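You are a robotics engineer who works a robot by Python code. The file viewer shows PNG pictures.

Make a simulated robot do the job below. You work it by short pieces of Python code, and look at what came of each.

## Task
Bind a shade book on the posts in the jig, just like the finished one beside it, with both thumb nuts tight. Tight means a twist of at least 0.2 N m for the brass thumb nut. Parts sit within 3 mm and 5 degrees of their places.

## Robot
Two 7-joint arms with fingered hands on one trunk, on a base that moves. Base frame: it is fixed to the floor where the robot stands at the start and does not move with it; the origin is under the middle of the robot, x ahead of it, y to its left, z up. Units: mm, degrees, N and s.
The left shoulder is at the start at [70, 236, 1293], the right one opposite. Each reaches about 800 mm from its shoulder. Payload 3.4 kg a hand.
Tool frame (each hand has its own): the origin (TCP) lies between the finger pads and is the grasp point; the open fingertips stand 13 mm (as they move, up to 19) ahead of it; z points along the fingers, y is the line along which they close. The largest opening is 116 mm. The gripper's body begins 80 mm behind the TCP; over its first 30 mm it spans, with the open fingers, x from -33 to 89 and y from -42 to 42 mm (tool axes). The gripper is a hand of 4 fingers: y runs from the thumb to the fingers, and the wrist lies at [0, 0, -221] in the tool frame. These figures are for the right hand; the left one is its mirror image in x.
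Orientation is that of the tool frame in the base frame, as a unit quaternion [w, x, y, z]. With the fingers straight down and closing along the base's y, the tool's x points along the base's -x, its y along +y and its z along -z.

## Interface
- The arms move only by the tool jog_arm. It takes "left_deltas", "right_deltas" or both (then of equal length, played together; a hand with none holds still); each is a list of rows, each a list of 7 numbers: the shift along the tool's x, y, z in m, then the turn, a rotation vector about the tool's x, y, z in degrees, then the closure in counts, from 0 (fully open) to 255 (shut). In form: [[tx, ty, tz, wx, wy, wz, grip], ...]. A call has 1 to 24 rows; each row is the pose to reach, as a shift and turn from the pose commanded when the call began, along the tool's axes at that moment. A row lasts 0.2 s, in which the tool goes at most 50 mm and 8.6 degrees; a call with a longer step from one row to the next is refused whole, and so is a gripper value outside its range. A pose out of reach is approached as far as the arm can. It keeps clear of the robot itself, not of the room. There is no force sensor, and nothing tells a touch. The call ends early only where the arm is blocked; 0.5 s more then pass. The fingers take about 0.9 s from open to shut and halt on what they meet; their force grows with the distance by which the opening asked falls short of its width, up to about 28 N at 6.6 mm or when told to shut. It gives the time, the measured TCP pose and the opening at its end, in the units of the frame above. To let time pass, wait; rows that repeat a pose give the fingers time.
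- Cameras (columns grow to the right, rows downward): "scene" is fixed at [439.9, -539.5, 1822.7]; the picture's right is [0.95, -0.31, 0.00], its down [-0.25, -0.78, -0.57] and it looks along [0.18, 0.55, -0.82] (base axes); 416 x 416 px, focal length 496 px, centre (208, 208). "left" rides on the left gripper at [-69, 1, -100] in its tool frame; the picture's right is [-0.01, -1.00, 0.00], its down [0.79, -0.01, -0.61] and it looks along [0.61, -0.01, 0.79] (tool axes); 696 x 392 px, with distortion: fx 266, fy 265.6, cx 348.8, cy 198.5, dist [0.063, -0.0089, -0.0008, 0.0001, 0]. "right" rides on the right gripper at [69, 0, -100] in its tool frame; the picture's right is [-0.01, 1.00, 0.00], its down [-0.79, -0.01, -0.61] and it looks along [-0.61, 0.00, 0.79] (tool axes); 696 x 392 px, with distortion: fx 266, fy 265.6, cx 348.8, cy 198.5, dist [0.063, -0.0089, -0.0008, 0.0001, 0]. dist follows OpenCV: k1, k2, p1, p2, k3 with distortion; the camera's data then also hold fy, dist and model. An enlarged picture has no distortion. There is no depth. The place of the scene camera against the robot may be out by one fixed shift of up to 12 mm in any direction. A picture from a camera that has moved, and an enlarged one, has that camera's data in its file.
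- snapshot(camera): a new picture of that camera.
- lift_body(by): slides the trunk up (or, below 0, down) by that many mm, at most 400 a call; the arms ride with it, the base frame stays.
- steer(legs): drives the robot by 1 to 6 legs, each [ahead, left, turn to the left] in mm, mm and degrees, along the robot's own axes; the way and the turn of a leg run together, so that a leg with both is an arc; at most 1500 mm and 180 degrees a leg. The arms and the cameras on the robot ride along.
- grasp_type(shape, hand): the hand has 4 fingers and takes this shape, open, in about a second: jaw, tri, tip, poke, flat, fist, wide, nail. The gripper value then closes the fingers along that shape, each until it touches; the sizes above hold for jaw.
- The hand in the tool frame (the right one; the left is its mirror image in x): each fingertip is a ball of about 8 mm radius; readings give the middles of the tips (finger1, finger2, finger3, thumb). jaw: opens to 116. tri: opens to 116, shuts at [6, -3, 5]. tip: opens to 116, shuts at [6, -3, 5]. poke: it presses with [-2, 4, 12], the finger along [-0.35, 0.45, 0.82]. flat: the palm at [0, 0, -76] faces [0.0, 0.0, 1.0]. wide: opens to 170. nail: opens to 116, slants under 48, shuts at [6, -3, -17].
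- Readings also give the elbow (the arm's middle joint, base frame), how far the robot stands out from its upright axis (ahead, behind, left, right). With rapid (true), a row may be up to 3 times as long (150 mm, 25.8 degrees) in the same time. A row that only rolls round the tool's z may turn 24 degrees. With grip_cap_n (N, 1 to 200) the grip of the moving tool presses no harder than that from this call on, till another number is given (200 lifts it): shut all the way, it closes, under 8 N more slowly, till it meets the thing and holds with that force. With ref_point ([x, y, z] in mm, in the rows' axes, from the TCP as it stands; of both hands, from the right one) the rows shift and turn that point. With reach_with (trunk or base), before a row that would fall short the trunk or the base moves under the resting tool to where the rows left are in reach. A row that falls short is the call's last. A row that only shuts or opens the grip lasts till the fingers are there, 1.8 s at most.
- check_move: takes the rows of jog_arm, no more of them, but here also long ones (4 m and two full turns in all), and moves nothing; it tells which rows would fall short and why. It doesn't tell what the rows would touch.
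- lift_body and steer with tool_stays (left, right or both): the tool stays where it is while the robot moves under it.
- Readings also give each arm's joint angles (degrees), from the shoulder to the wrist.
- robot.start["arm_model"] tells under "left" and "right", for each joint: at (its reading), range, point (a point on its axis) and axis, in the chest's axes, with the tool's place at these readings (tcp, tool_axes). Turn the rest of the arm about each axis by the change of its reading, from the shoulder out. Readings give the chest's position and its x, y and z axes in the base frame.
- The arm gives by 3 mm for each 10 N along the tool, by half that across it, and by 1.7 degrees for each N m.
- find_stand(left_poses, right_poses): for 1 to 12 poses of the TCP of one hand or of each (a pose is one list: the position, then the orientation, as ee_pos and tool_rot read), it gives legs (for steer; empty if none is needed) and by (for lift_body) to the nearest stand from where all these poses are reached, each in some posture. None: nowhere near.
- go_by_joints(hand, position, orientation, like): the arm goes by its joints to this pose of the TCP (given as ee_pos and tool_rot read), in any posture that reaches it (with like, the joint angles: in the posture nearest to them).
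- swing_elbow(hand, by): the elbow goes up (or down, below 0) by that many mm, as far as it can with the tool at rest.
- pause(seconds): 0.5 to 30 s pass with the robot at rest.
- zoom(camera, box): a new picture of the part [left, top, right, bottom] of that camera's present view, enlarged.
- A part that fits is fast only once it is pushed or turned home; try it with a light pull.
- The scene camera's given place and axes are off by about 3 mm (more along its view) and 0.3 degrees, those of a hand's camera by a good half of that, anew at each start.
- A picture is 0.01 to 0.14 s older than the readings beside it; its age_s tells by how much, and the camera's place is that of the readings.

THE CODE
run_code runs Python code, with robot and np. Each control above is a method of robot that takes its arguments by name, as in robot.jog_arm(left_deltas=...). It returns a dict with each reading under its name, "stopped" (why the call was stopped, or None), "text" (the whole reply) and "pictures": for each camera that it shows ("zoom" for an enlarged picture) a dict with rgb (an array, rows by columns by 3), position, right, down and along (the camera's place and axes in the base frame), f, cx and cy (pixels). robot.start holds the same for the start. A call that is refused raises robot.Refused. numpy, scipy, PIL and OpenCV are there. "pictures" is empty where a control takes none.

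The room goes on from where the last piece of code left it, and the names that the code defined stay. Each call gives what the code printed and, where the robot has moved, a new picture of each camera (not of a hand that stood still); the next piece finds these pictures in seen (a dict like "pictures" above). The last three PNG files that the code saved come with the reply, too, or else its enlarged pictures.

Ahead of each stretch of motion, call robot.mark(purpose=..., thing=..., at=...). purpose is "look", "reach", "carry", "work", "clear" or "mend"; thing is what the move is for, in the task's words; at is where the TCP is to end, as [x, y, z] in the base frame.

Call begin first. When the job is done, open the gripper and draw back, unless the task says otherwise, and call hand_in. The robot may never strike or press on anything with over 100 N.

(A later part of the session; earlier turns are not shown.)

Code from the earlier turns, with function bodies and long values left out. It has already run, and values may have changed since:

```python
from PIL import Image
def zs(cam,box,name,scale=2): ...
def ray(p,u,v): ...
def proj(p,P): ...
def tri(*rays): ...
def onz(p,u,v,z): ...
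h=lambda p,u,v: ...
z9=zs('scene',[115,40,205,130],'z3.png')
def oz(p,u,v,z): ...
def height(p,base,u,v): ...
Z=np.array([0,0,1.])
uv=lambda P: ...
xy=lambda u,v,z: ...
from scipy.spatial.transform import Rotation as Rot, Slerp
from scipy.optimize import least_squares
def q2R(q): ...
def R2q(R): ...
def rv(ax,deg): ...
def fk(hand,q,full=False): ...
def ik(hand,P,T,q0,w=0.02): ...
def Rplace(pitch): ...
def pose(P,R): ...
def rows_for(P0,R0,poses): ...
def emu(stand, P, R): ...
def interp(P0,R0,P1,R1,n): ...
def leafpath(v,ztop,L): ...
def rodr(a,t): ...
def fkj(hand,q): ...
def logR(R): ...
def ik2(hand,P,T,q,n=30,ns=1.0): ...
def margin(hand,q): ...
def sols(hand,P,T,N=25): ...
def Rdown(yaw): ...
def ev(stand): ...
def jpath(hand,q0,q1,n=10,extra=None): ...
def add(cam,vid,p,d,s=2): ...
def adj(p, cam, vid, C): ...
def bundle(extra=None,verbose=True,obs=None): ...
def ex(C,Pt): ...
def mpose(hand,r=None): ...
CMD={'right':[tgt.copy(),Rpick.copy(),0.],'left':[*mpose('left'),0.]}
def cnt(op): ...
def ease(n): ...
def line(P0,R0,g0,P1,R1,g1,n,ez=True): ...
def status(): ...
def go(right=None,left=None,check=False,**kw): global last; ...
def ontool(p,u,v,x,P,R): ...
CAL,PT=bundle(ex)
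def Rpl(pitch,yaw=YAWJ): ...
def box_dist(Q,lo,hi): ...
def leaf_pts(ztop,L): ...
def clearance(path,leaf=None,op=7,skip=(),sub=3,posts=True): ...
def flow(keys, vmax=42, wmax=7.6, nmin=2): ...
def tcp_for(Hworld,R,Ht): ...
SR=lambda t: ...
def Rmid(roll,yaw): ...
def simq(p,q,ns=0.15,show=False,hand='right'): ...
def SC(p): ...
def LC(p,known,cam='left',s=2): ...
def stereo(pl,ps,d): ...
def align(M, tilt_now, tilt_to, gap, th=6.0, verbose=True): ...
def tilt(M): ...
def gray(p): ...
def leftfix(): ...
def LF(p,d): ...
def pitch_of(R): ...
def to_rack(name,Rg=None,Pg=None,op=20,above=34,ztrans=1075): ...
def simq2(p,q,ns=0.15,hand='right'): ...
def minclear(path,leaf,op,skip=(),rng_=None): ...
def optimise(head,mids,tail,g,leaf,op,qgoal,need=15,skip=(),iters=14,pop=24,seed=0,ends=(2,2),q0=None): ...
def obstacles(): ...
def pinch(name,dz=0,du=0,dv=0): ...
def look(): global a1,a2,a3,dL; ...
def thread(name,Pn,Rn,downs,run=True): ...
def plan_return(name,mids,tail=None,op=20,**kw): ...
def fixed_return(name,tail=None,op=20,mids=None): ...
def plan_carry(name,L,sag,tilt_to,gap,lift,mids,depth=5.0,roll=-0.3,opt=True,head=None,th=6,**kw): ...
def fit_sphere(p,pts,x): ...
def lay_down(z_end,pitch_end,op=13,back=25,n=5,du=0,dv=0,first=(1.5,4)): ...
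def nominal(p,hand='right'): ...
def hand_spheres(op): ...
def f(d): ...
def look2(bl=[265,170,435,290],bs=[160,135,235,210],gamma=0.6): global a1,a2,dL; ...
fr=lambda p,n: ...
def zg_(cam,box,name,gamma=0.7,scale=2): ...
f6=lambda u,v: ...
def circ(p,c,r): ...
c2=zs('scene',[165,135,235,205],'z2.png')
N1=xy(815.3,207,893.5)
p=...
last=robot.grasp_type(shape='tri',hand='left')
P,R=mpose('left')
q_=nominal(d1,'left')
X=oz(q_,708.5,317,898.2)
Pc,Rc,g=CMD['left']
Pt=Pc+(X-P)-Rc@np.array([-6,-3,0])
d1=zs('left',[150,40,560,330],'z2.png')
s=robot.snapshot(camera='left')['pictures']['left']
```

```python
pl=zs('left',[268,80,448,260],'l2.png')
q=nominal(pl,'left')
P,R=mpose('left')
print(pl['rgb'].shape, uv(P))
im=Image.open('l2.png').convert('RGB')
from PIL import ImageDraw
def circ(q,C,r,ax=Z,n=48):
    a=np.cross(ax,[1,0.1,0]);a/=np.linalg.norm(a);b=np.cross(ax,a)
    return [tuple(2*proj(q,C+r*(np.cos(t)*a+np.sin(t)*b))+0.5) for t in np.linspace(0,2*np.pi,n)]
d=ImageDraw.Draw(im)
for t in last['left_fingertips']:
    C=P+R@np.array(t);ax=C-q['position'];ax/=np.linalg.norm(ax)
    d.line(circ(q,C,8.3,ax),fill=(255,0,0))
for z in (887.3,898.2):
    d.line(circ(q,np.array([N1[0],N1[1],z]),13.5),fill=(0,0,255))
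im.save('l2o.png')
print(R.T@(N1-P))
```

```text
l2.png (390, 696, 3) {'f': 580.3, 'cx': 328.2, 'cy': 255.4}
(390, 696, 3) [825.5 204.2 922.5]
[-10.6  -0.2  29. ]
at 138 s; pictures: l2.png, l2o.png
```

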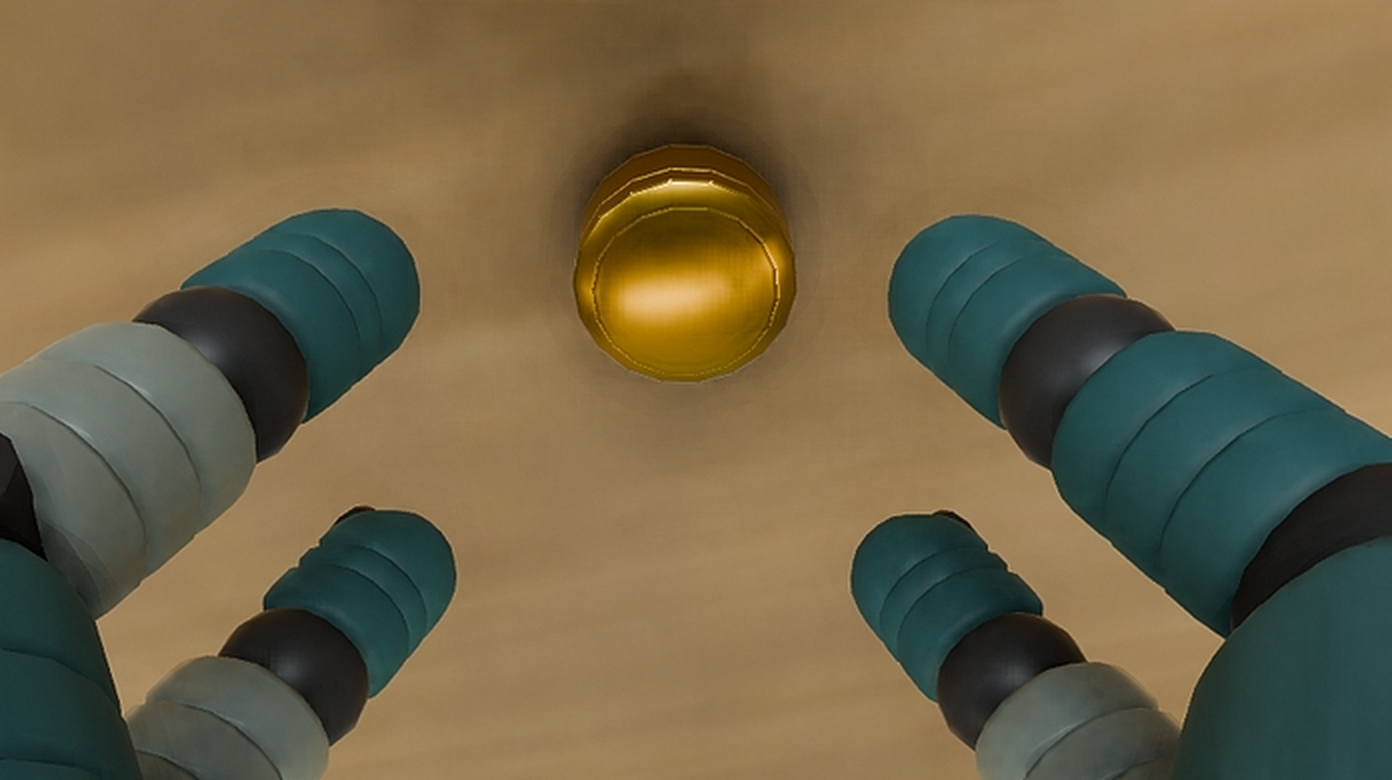

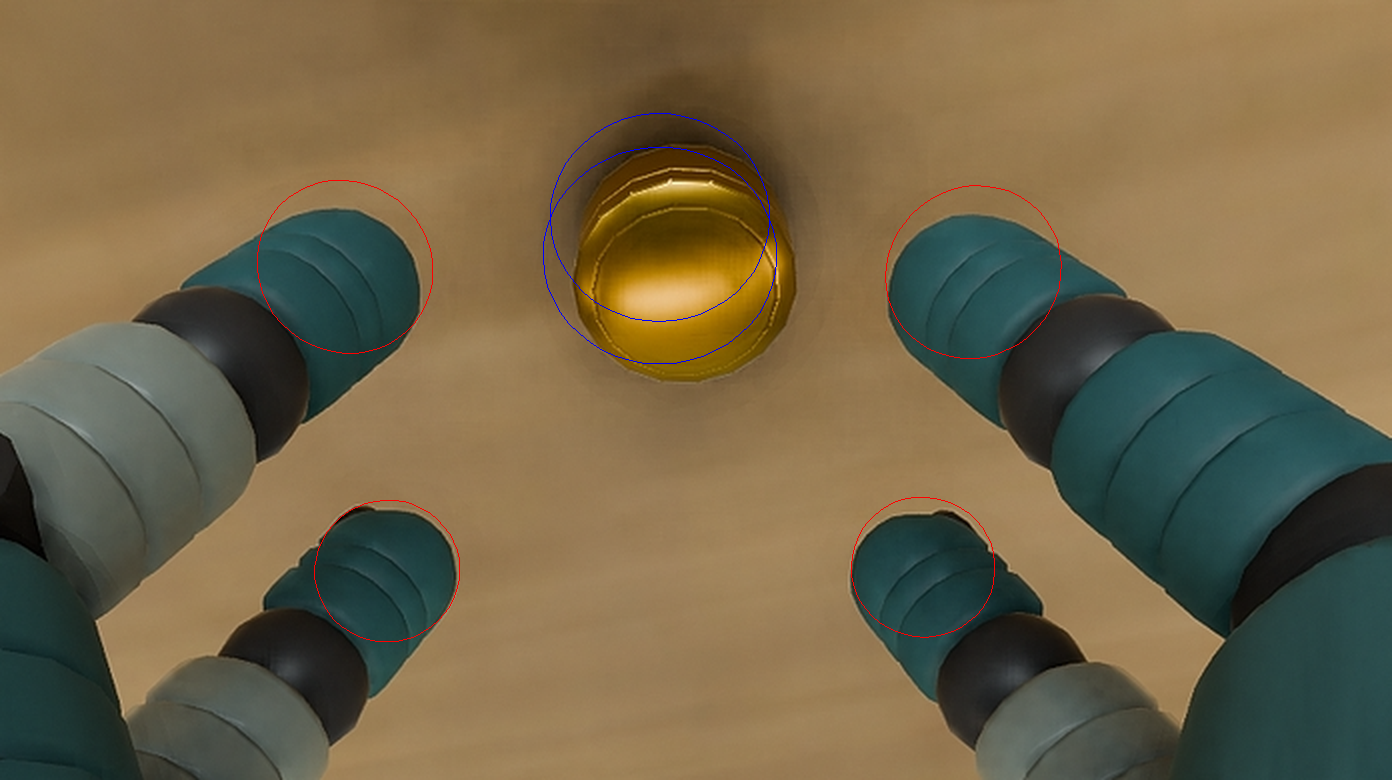

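```python
import cv2
def tealmask(rgb):
    a=rgb.astype(float)
    return ((a[...,1]-a[...,0])/(a.sum(-1)+20))
def edge_pts(score,c,r0,angs,thr,rng=12):
    from scipy.ndimage import map_coordinates
    out=[]
    for t in np.radians(angs):
        rs=np.arange(r0-rng,r0+rng,0.1);xs=c[0]+rs*np.cos(t);ys=c[1]+rs*np.sin(t)
        v=map_coordinates(score,[ys,xs],order=1)
        i=np.where(v<thr)[0]
        if len(i) and i[0]>0: out.append((xs[i[0]],ys[i[0]]))
    return np.array(out)
sc=tealmask(pl['rgb'])
print(sc[145,180],sc[145,240])
E=[edge_pts(sc,(170,142),38,np.arange(-90,31,10),0.02),edge_pts(sc,(196,288),33,np.arange(-80,31,10),0.02),edge_pts(sc,(458,290),33,np.arange(150,261,10),0.02),edge_pts(sc,(484,146),38,np.arange(150,271,10),0.02)]
T=np.array([[-19.1,31.05,4.7],[19.1,31.05,4.7],[19.1,-31.05,4.7],[-19.1,-31.05,4.7]])
def camfix(q,d,R):
    q=dict(q);q['position']=q['position']+R@d[:3];M=Rot.from_rotvec(np.radians(R@d[3:6])).as_matrix()
    for k in ('right','down','along'): q[k]=M@q[k]
    return q
def f(x):
    qq=camfix(q,x,R);res=[]
    for e,t in zip(E,T):
        C=P+R@t
        for u_,v_ in e:
            o,dd=ray(qq,u_,v_);res.append((np.linalg.norm(np.cross(C-o,dd))-x[6])/0.25)
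    return np.r_[res,x[:3]/1.5,x[3:6]/0.2]
so=least_squares(f,np.r_[np.zeros(6),8]);print(so.x.round(2),np.round(so.fun[:-6]*0.25,2))
print('given cam in tool',R.T@(pl['position']-P), 'nom',R.T@(q['position']-P))
qq=camfix(q,so.x,R)
rim=[(574,284),(797,282),(685,382),(612,352),(760,350),(685,169),(608,200),(762,200)]
def g(x):
    return [np.linalg.norm((oz(qq,a,b,898.2)-np.r_[x[:2],898.2]))-x[2] for a,b in rim]
s2=least_squares(g,[708,453,13.5]);print(s2.x,s2.fun.round(2), R.T@(np.r_[s2.x[:2],898.2]-P))
im=Image.open('l2.png').convert('RGB');d=ImageDraw.Draw(im)
for t in T:
    C=P+R@t;ax=C-qq['position'];ax/=np.linalg.norm(ax);d.line(circ(qq,C,so.x[6],ax),fill=(255,0,0))
for z in (887.3,898.2): d.line(circ(qq,np.r_[s2.x[:2],z],s2.x[2]),fill=(0,0,255))
im.save('l2o.png')
```

```text
0.1978021978021978 -0.08955223880597014
[-3.1 -0.8 -1.6 -0.2  0.1  0.1  7.3] [ 0.1  0.1 -0.  -0.1 -0.1 -0.1 -0.2 -0.1 -0.1 -0.1 -0.   0.2  0.2  0.4  0.3  0.2  0.1  0.  -0.1 -0.1 -0.2 -0.1 -0.1 -0.1  0.  -0.  -0.1 -0.1 -0.2
 -0.3 -0.2 -0.2 -0.1 -0.1  0.1  0.2  0.2  0.5  0.4  0.2  0.1 -0.  -0.  -0.1 -0.1 -0.1 -0.1 -0.1 -0.  -0. ]
given cam in tool [-69.8   2.8 -99.7] nom [ -69.    1. -100.]
[708.6 457.3  13.4] [-0.2 -0.1  0.5 -0.3 -0.2  0.3  0.  -0.2] [-10.1  -3.7  24.3]
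at 138 s; pictures: l2o.png
```

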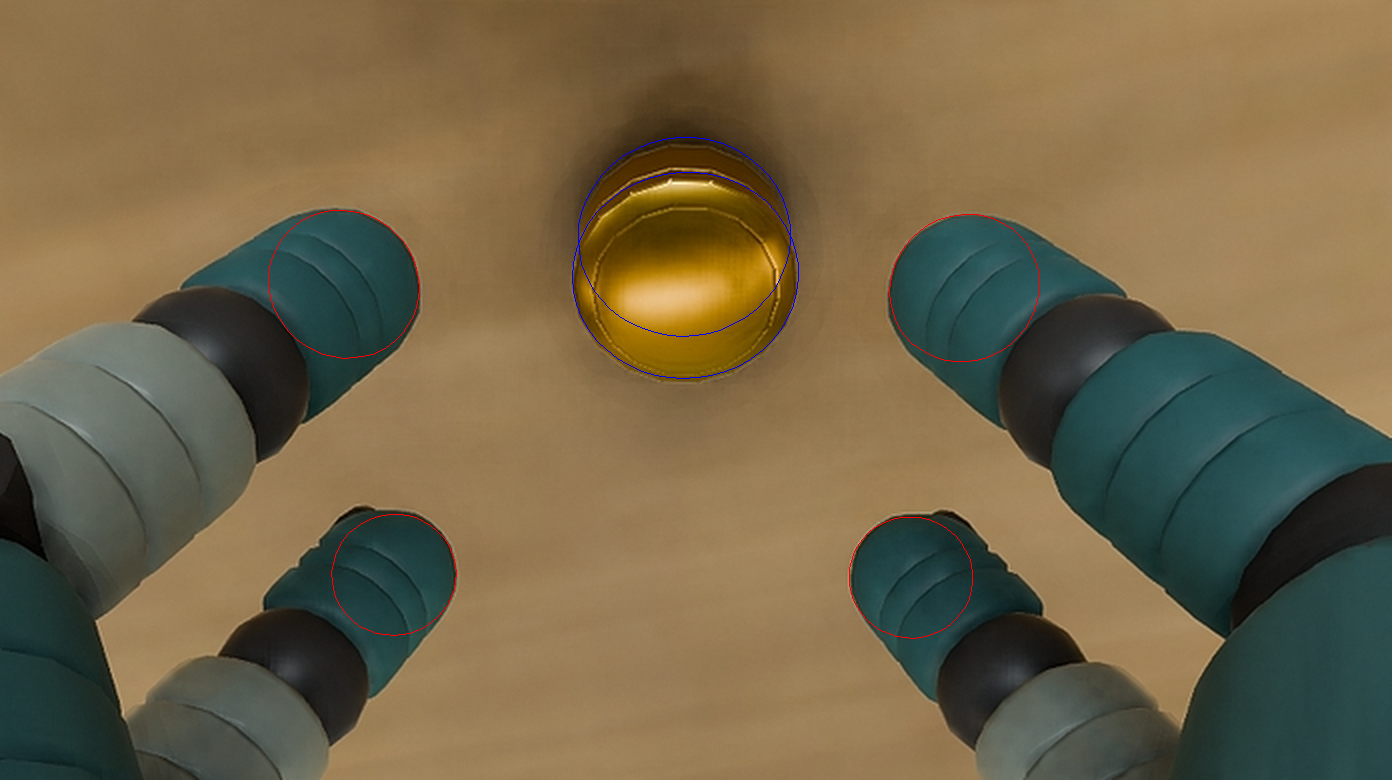

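```python
Pc,Rc,gc=CMD['left']
Pt=Pc+R@np.array([-9.3,-3.6,0]);Pt[2]=Pc[2]+(898.2-P[2])
print(uv(Pc),uv(Pt))
robot.mark(purpose='reach',thing='first brass thumb nut',at=Pt.tolist())
mid=Pt.copy();mid[2]+=11
path=flow([(Pc,Rc,gc),(mid,Rc,cnt(32)),(Pt,Rc,cnt(22))],vmax=12)
go(left=path)
print(last['left_fingertips'])
pl=zs('left',[268,110,448,290],'l2.png')
```

```text
[825.5 204.4 922. ] [817.4 210.3 897.7]
right uv [ 476.2  -62.4 1009.5] err [ 1.2 -0.4  1.5] rot err [0.13, 0.28, 0.3] open 115.8 q [4.4, 16.4, -89.8, 125.0, -58.6, -81.9, 66.3]
left uv [815.2 210.1 898.3] err [-2.2 -0.1  0.6] rot err [-0.18, -0.19, 0.15] open 20.4 q [56.8, 55.9, -69.6, 64.0, -103.0, 75.0, 100.1]
t 139.7 stopped None chest [190.5, 16.0, 1293.4]
[[-19.4, 18.6, 5.1], [19.1, 19.0, 5.5], [19.1, -20.0, 5.0], [-19.6, -18.1, 5.2]]
l2.png (390, 696, 3) {'f': 579.0, 'cx': 328.3, 'cy': 191.3}
at 140 s; pictures: scene, left, l2.png
```

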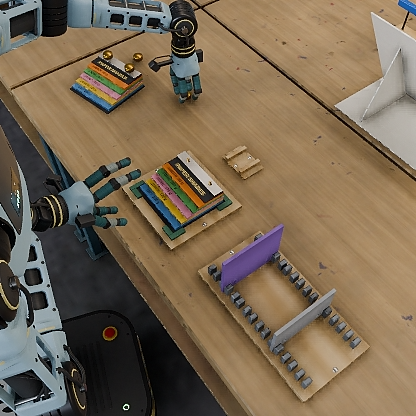

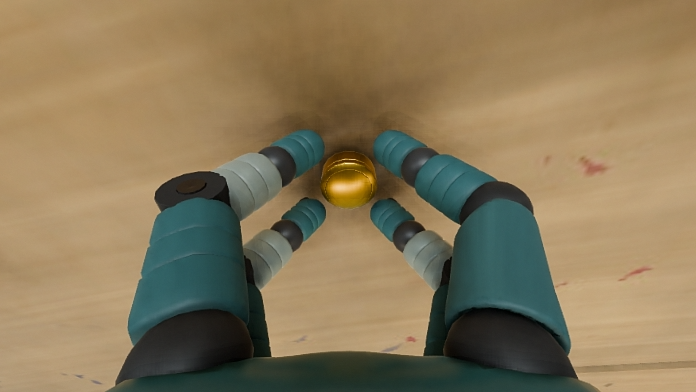

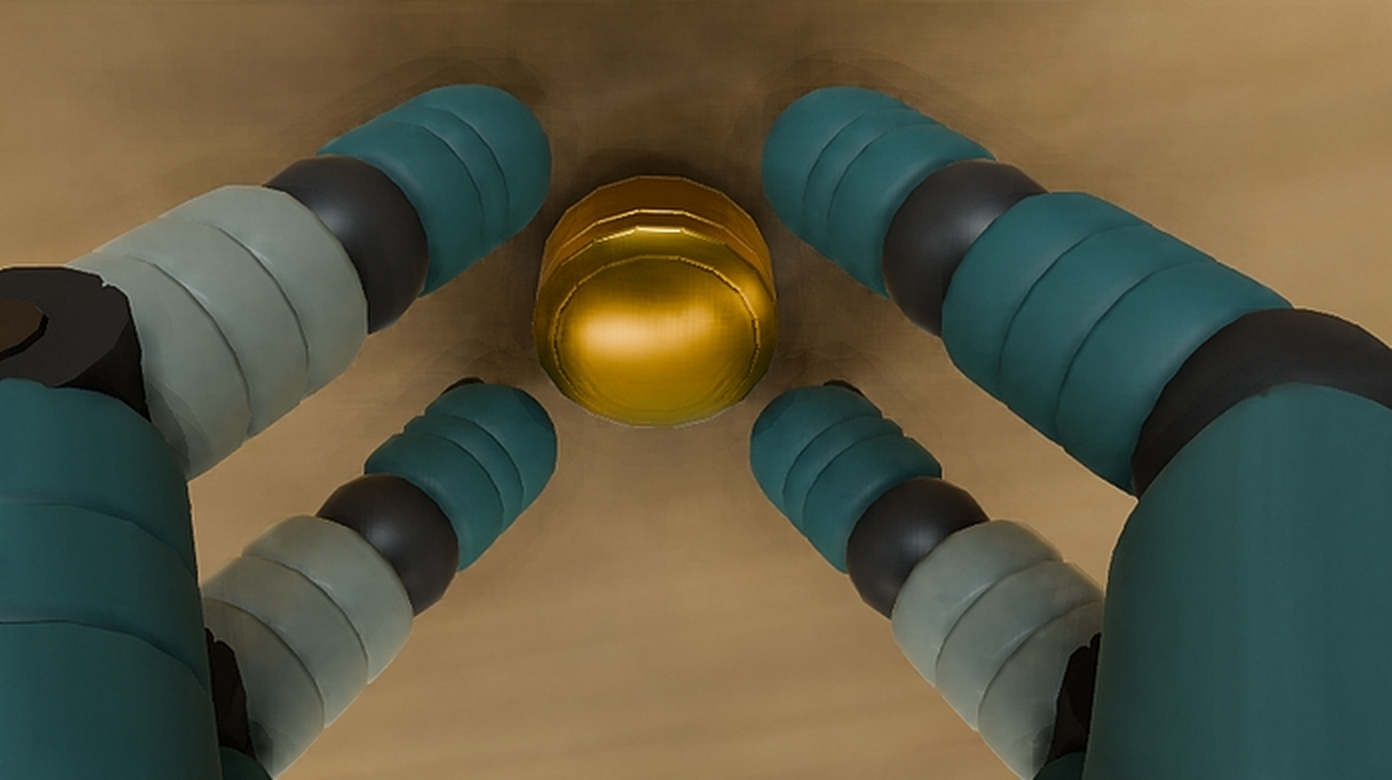

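```python
Pc,Rc,gc=CMD['left']
robot.mark(purpose='reach',thing='first brass thumb nut',at=Pc.tolist())
go(left=[(Pc,Rc,cnt(10)),(Pc,Rc,255)])
print(last['left_fingertips'])
pl=zs('left',[288,130,408,250],'l2.png')
```

```text
right uv [ 475.8  -62.2 1009. ] err [ 0.8 -0.2  1. ] rot err [0.13, 0.28, 0.3] open 115.8 q [4.4, 16.4, -89.8, 125.0, -58.6, -81.9, 66.3]
left uv [815.3 210.3 898.6] err [-2.2  0.   0.9] rot err [-0.18, -0.19, 0.15] open 0.0 q [56.9, 55.9, -69.6, 64.0, -103.0, 75.1, 100.1]
t 141.2 stopped None chest [190.5, 15.9, 1293.4]
[[-19.3, 4.9, 4.6], [19.0, 3.8, 4.5], [18.8, -5.3, 4.1], [-18.8, -3.6, 2.7]]
l2.png (390, 696, 3) {'f': 865.2, 'cx': 350.5, 'cy': 222.1}
at 141 s; pictures: scene, left, l2.png
```

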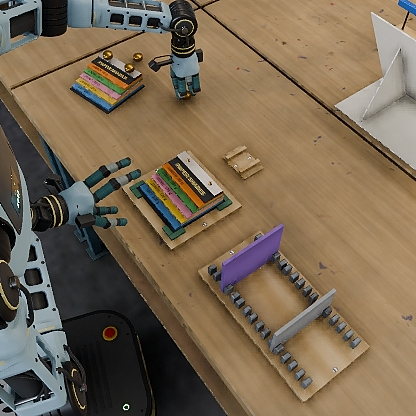

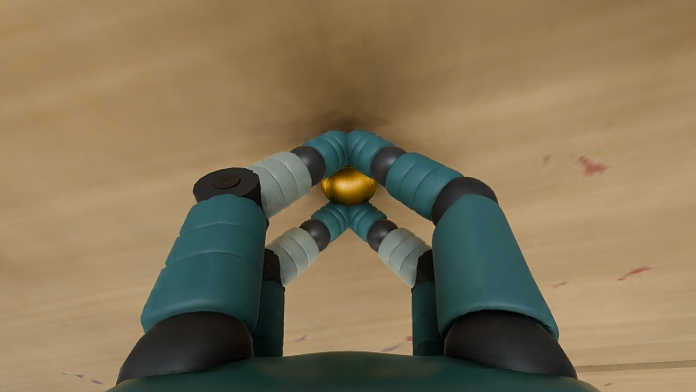

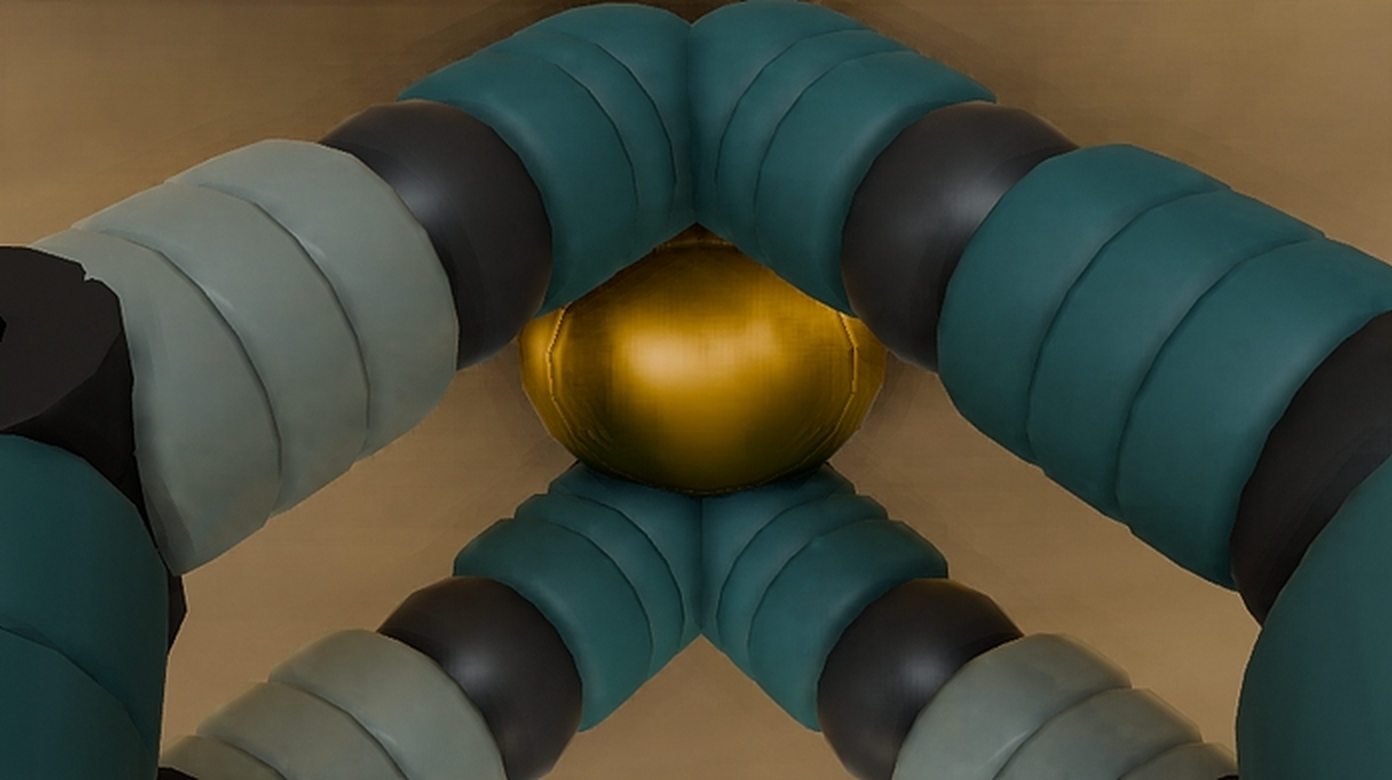

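```python
Pc,Rc,gc=CMD['left']
HOV=PT['A']+np.array([0,0,21.5])
robot.mark(purpose='carry',thing='first brass thumb nut',at=HOV.tolist())
go(left=line(Pc,Rc,255,Pc+18*Z,Rc,255,3))
print(last['left_fingertips'])
pl=zs('left',[288,130,408,250],'l2.png')
ps=zs('scene',[155,60,225,130],'s2.png')
```

```text
right uv [ 475.8  -62.3 1009. ] err [ 0.8 -0.3  1. ] rot err [0.13, 0.28, 0.3] open 115.8 q [4.4, 16.5, -89.8, 125.0, -58.6, -81.9, 66.3]
left uv [816.9 210.8 915.9] err [-0.5  0.6  0.2] rot err [-0.18, -0.19, 0.15] open 0.0 q [58.1, 57.3, -69.0, 66.2, -102.8, 77.1, 100.8]
t 142.3 stopped None chest [190.6, 16.0, 1293.4]
[[-19.3, 4.9, 4.6], [19.0, 3.8, 4.5], [18.8, -5.3, 4.1], [-18.8, -3.6, 2.7]]
l2.png (390, 696, 3) {'f': 865.2, 'cx': 350.5, 'cy': 222.1}
s2.png (416, 416, 3) {'f': 2948.8, 'cx': 315.0, 'cy': 879.5}
at 142 s; pictures: scene, left, l2.png, s2.png
```

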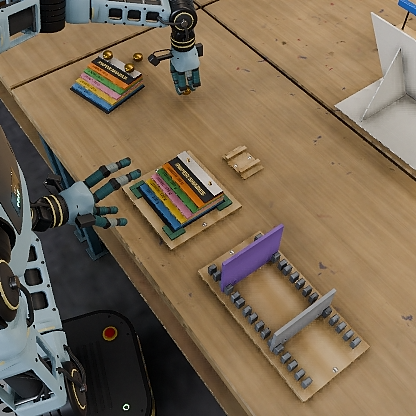

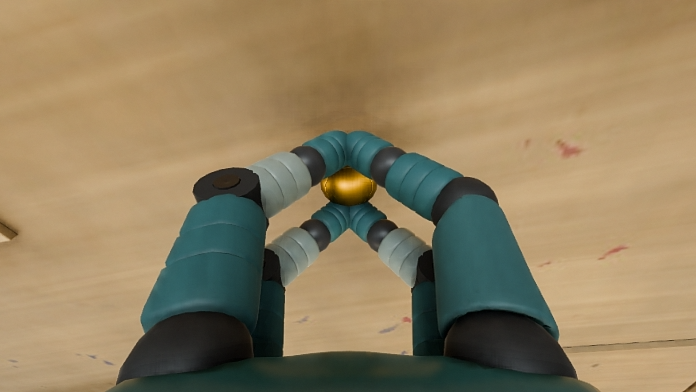

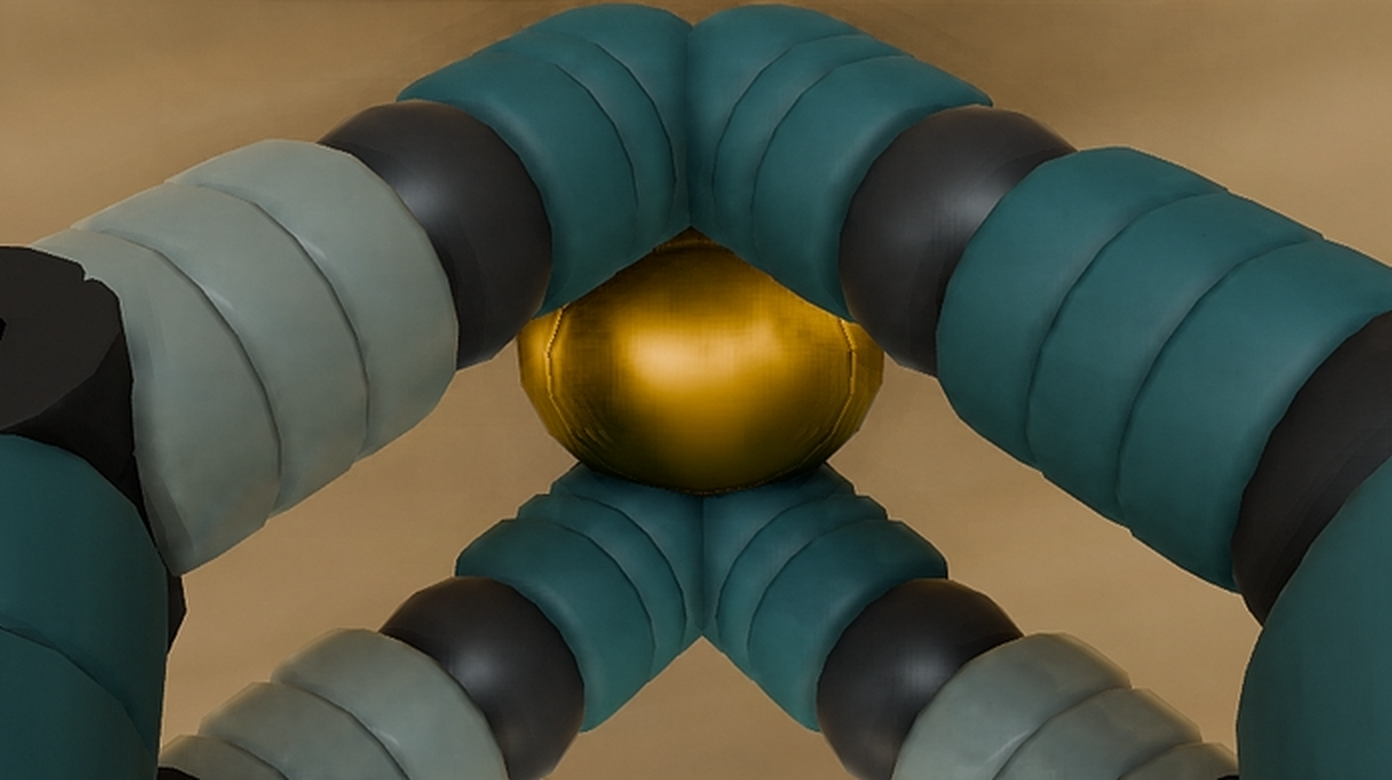

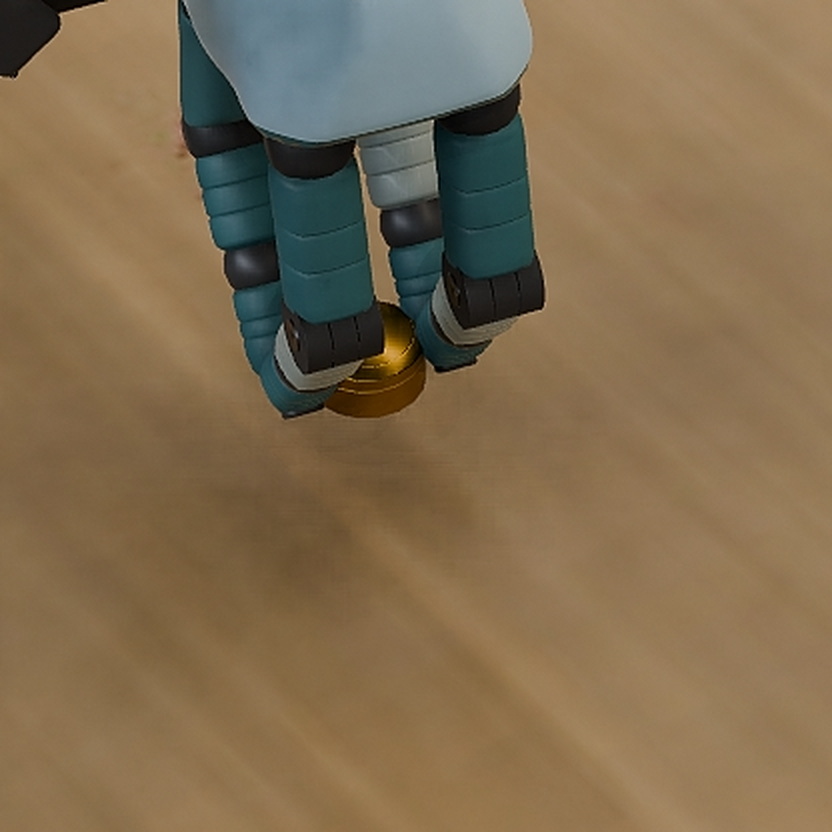

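```python
pr0=zs('right',[320,0,440,150],'r0.png')
ps0=zs('scene',[165,135,235,205],'s0.png')
Pc,Rc,gc=CMD['left']
HOV=PT['A']+np.array([0,0,22.0])
a=uv(Pc);b=uv(HOV)
def mixuv(t,z): return xy(*(a[:2]+(b[:2]-a[:2])*t),z)
path=flow([(Pc,Rc,255),(mixuv(0.1,950),Rc,255),(mixuv(0.5,992),Rc,255),(mixuv(0.93,992),Rc,255),(HOV,Rc,255)],vmax=40)
simq(path,last['left_joint angles'],hand='left')
if go(left=path,check=True):
    go(left=path)
    pr=zs('right',[320,0,440,150],'r1.png')
    ps=zs('scene',[165,135,235,205],'s1.png')
```

```text
r0.png (390, 696, 3) {'f': 717.7, 'cx': 264.8, 'cy': 519.3}
s0.png (416, 416, 3) {'f': 2948.8, 'cx': 255.5, 'cy': 433.8}
rows 10 err 0.0 margin 21 maxstep 8 end [  62.6   46.4  -75.4  106.5 -109.3   89.8  151.1]
every row is in reach
right uv [ 475.6  -62.3 1009.1] err [ 0.6 -0.3  1.1] rot err [0.13, 0.28, 0.3] open 115.8 q [4.4, 16.4, -89.8, 124.8, -58.7, -81.8, 66.4]
left uv [659.8 -21.4 974.4] err [-1.1  0.7  0.2] rot err [-0.18, -0.19, 0.15] open 0.0 q [61.7, 46.8, -74.0, 107.5, -109.9, 90.6, 151.6]
t 144.9 stopped None chest [191.2, 16.6, 1293.1]
r1.png (390, 696, 3) {'f': 717.7, 'cx': 264.8, 'cy': 519.3}
s1.png (416, 416, 3) {'f': 2948.8, 'cx': 255.5, 'cy': 433.8}
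at 145 s; pictures: scene, left, s0.png, r1.png, s1.png
```

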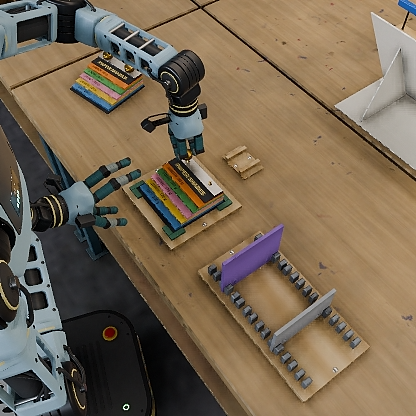

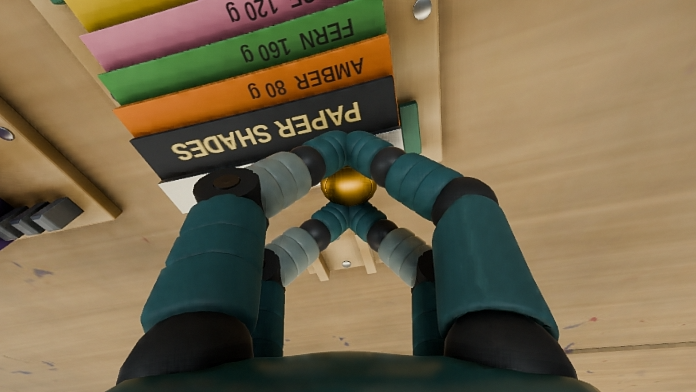

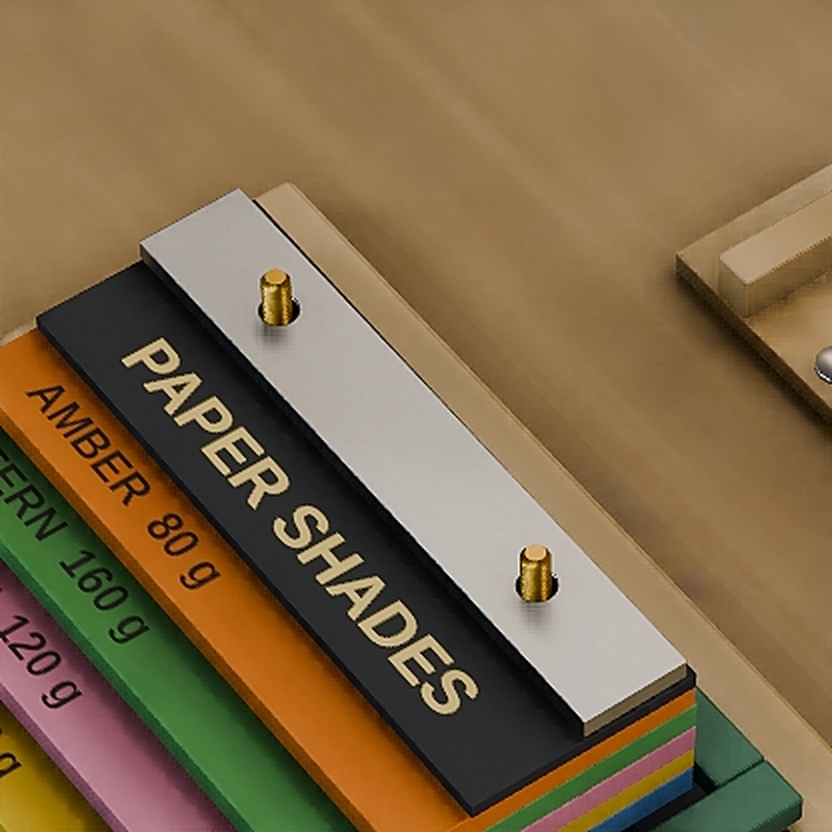

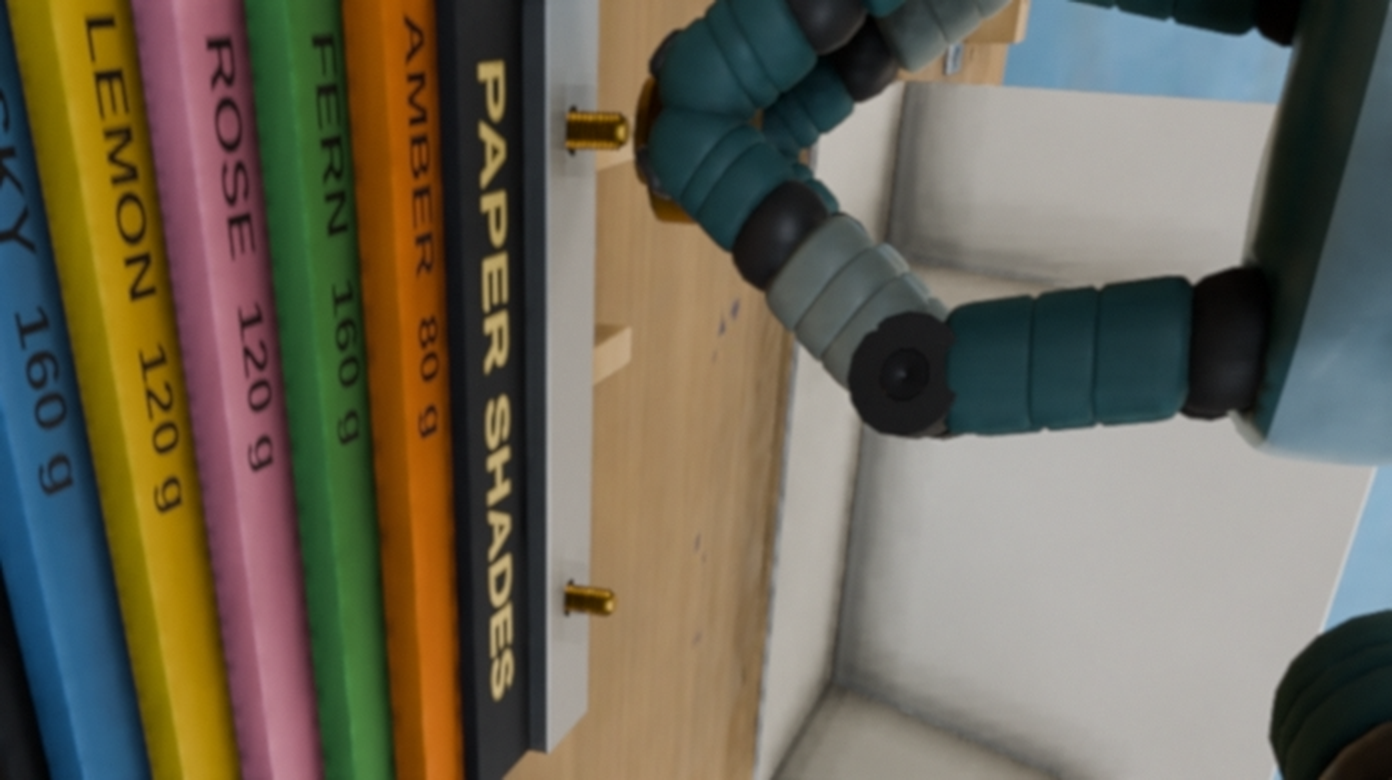

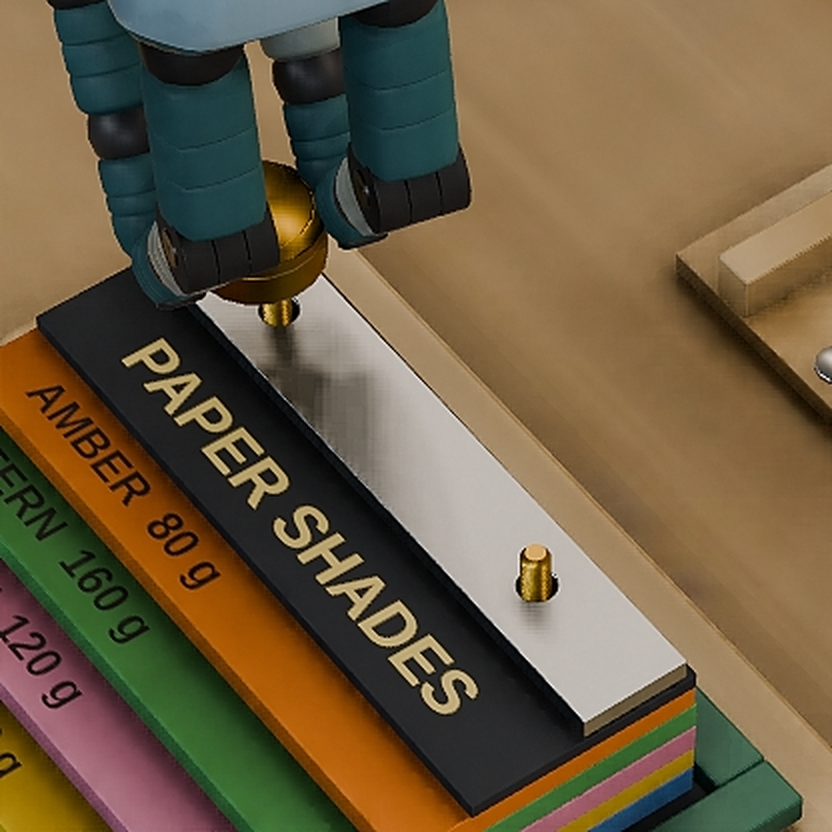

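```python
pr=zg_('right',[350,0,466,65],'r1.png',0.6)
ps=zg_('scene',[165,135,235,205],'s1.png',0.6)
Image.open('s1.png').crop((150,130,430,360)).resize((1120,920),Image.LANCZOS).save('s1c.png')
for k in 'AB': print(k,2*proj(SC(ps),PT[k]),2*proj(nominal(pr),PT[k]))
print(uv(nominal(pr)['position']))
```

```text
r1.png 1638.0 -7.4 1188.4
s1.png 2948.8 255.5 433.8
A [276.5 277.4] [208.7 348. ]
B [536.1 552.9] [ 179.5 1413.8]
[ 383.7    6.6 1047.5]
at 145 s; pictures: r1.png, s1.png, s1c.png
```

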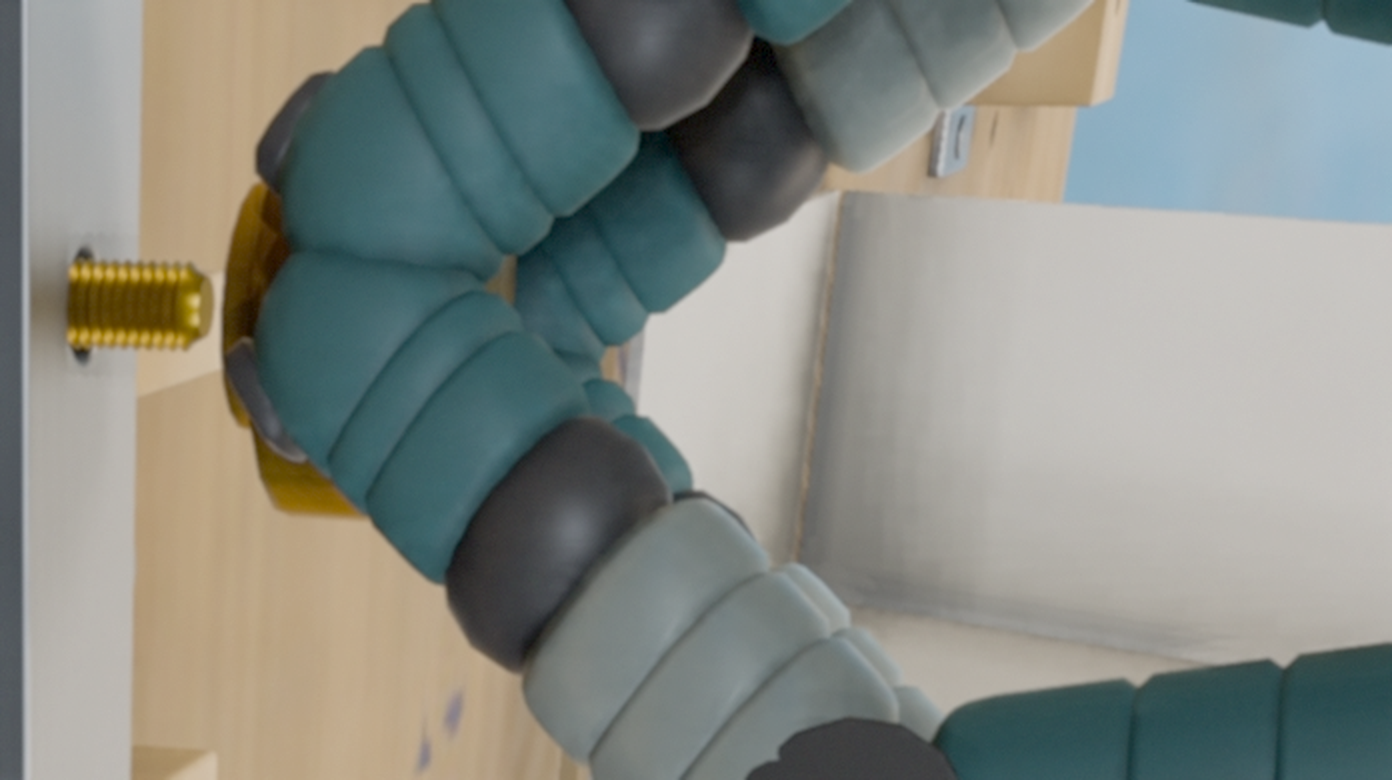

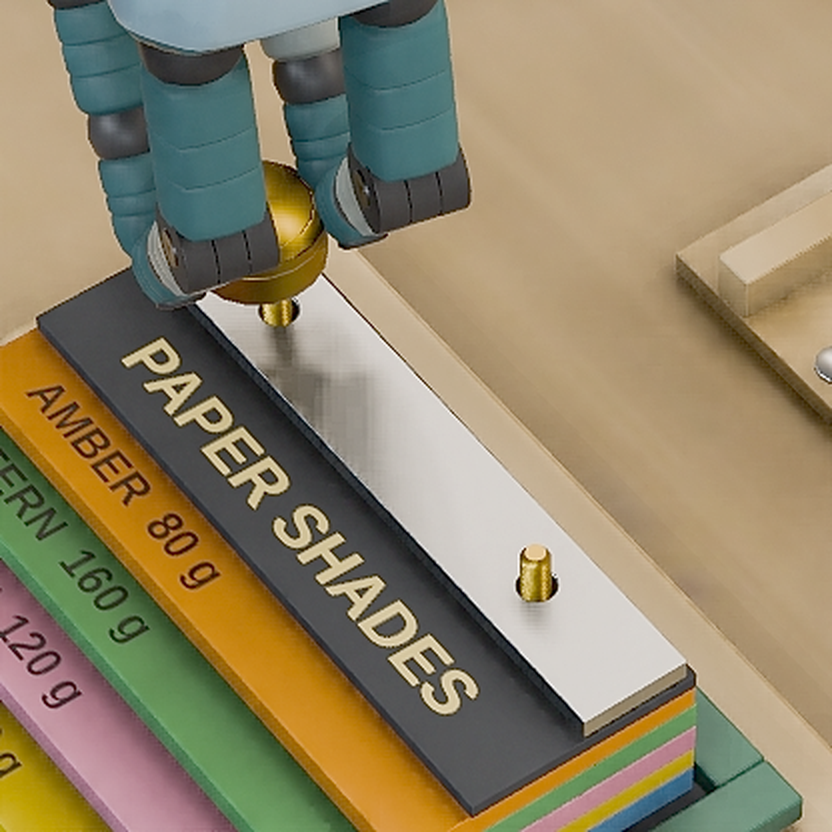

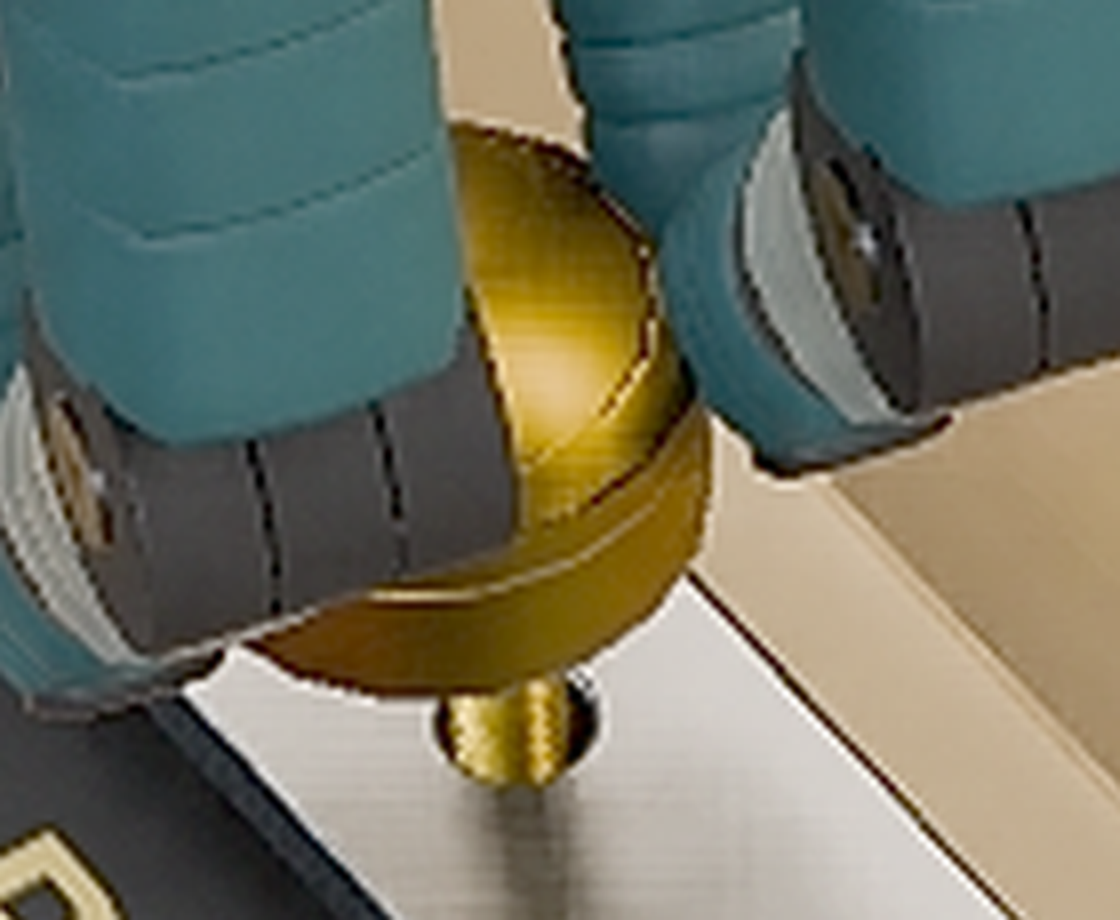

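```python
def fitrim(q,pts,P0,r=13.25,fixz=None,cons=None):
    def f(x):
        z=x[2] if fixz is None else fixz
        res=[(np.linalg.norm(oz(q,a,b,z)[:2]-x[:2])-r)/0.3 for a,b in pts]
        if cons is not None: res.append(((x[:2]-cons[0][:2])@cons[1]-cons[2])/0.2)
        res.append((x[2]-P0[2])/1.5)
        return res
    s=least_squares(f,P0);return s.x,s.fun.round(1)
pts=[(150+X/4,130+Y/4) for X,Y in [(240,645),(300,675),(375,696),(450,697),(545,675),(620,635),(690,570),(708,520)]]
q=SC(ps)
Atip=oz(q,276,276.5,952.1);print('A',uv(Atip),uv(PT['A']))
los=(PT['A']-nominal(pr)['position'])[:2];los/=np.linalg.norm(los);perp=np.array([-los[1],los[0]])
P,R=mpose('left')
P0=np.r_[P[:2],P[2]-16.1+4.8]
for cons in (None,(Atip,perp,0.0)):
    x,res=fitrim(q,pts,P0,cons=cons);print(uv(x),res,'offset',uv(x-Atip))
x,res=fitrim(q,pts,P0,fixz=P0[2]);print(uv(x),res,'offset',uv(x-Atip))
print('tcp',uv(P))
```

```text
A [660.9 -21.9 952.1] [660.9 -22.2 952.2]
[656.6 -22.8 963.2] [ 0.3 -0.   0.3  0.  -0.5 -0.6  0.7  0.3  0. ] offset [-4.3 -0.8 11.1]
[657.4 -21.6 961.5] [ 0.3  0.   0.4  0.  -0.4 -0.6  0.7  0.3 -0.2 -1. ] offset [-3.5  0.3  9.4]
[656.6 -22.7 963.1] [ 0.3 -0.   0.3  0.  -0.5 -0.6  0.7  0.3  0. ] offset [-4.3 -0.8 11. ]
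tcp [659.8 -21.4 974.4]
at 145 s; pictures: none, as the robot has not moved
```

```python
Pc,Rc,gc=CMD['left']
Pt=Pc+xy(3.1,-0.35,-3.5)
robot.mark(purpose='carry',thing='first brass thumb nut',at=Pt.tolist())
go(left=line(Pc,Rc,255,Pt,Rc,255,2))
pr=zg_('right',[350,0,466,65],'r1.png',0.6)
ps=zg_('scene',[165,135,235,205],'s1.png',0.6)
Image.open('s1.png').crop((150,130,430,360)).resize((1120,920),Image.LANCZOS).save('s1c.png')
```

```text
right uv [ 475.6  -62.4 1009.1] err [ 0.6 -0.4  1.1] rot err [0.13, 0.28, 0.3] open 115.8 q [4.4, 16.4, -89.8, 124.8, -58.7, -81.8, 66.4]
left uv [661.6 -22.7 970.9] err [-2.4 -0.2  0.2] rot err [-0.18, -0.19, 0.15] open 0.0 q [61.5, 46.4, -74.1, 106.6, -110.2, 90.1, 151.0]
t 145.9 stopped None chest [191.1, 16.5, 1293.1]
r1.png 1638.0 -7.4 1188.4
s1.png 2948.8 255.5 433.8
at 146 s; pictures: scene, left, r1.png, s1.png, s1c.png
```

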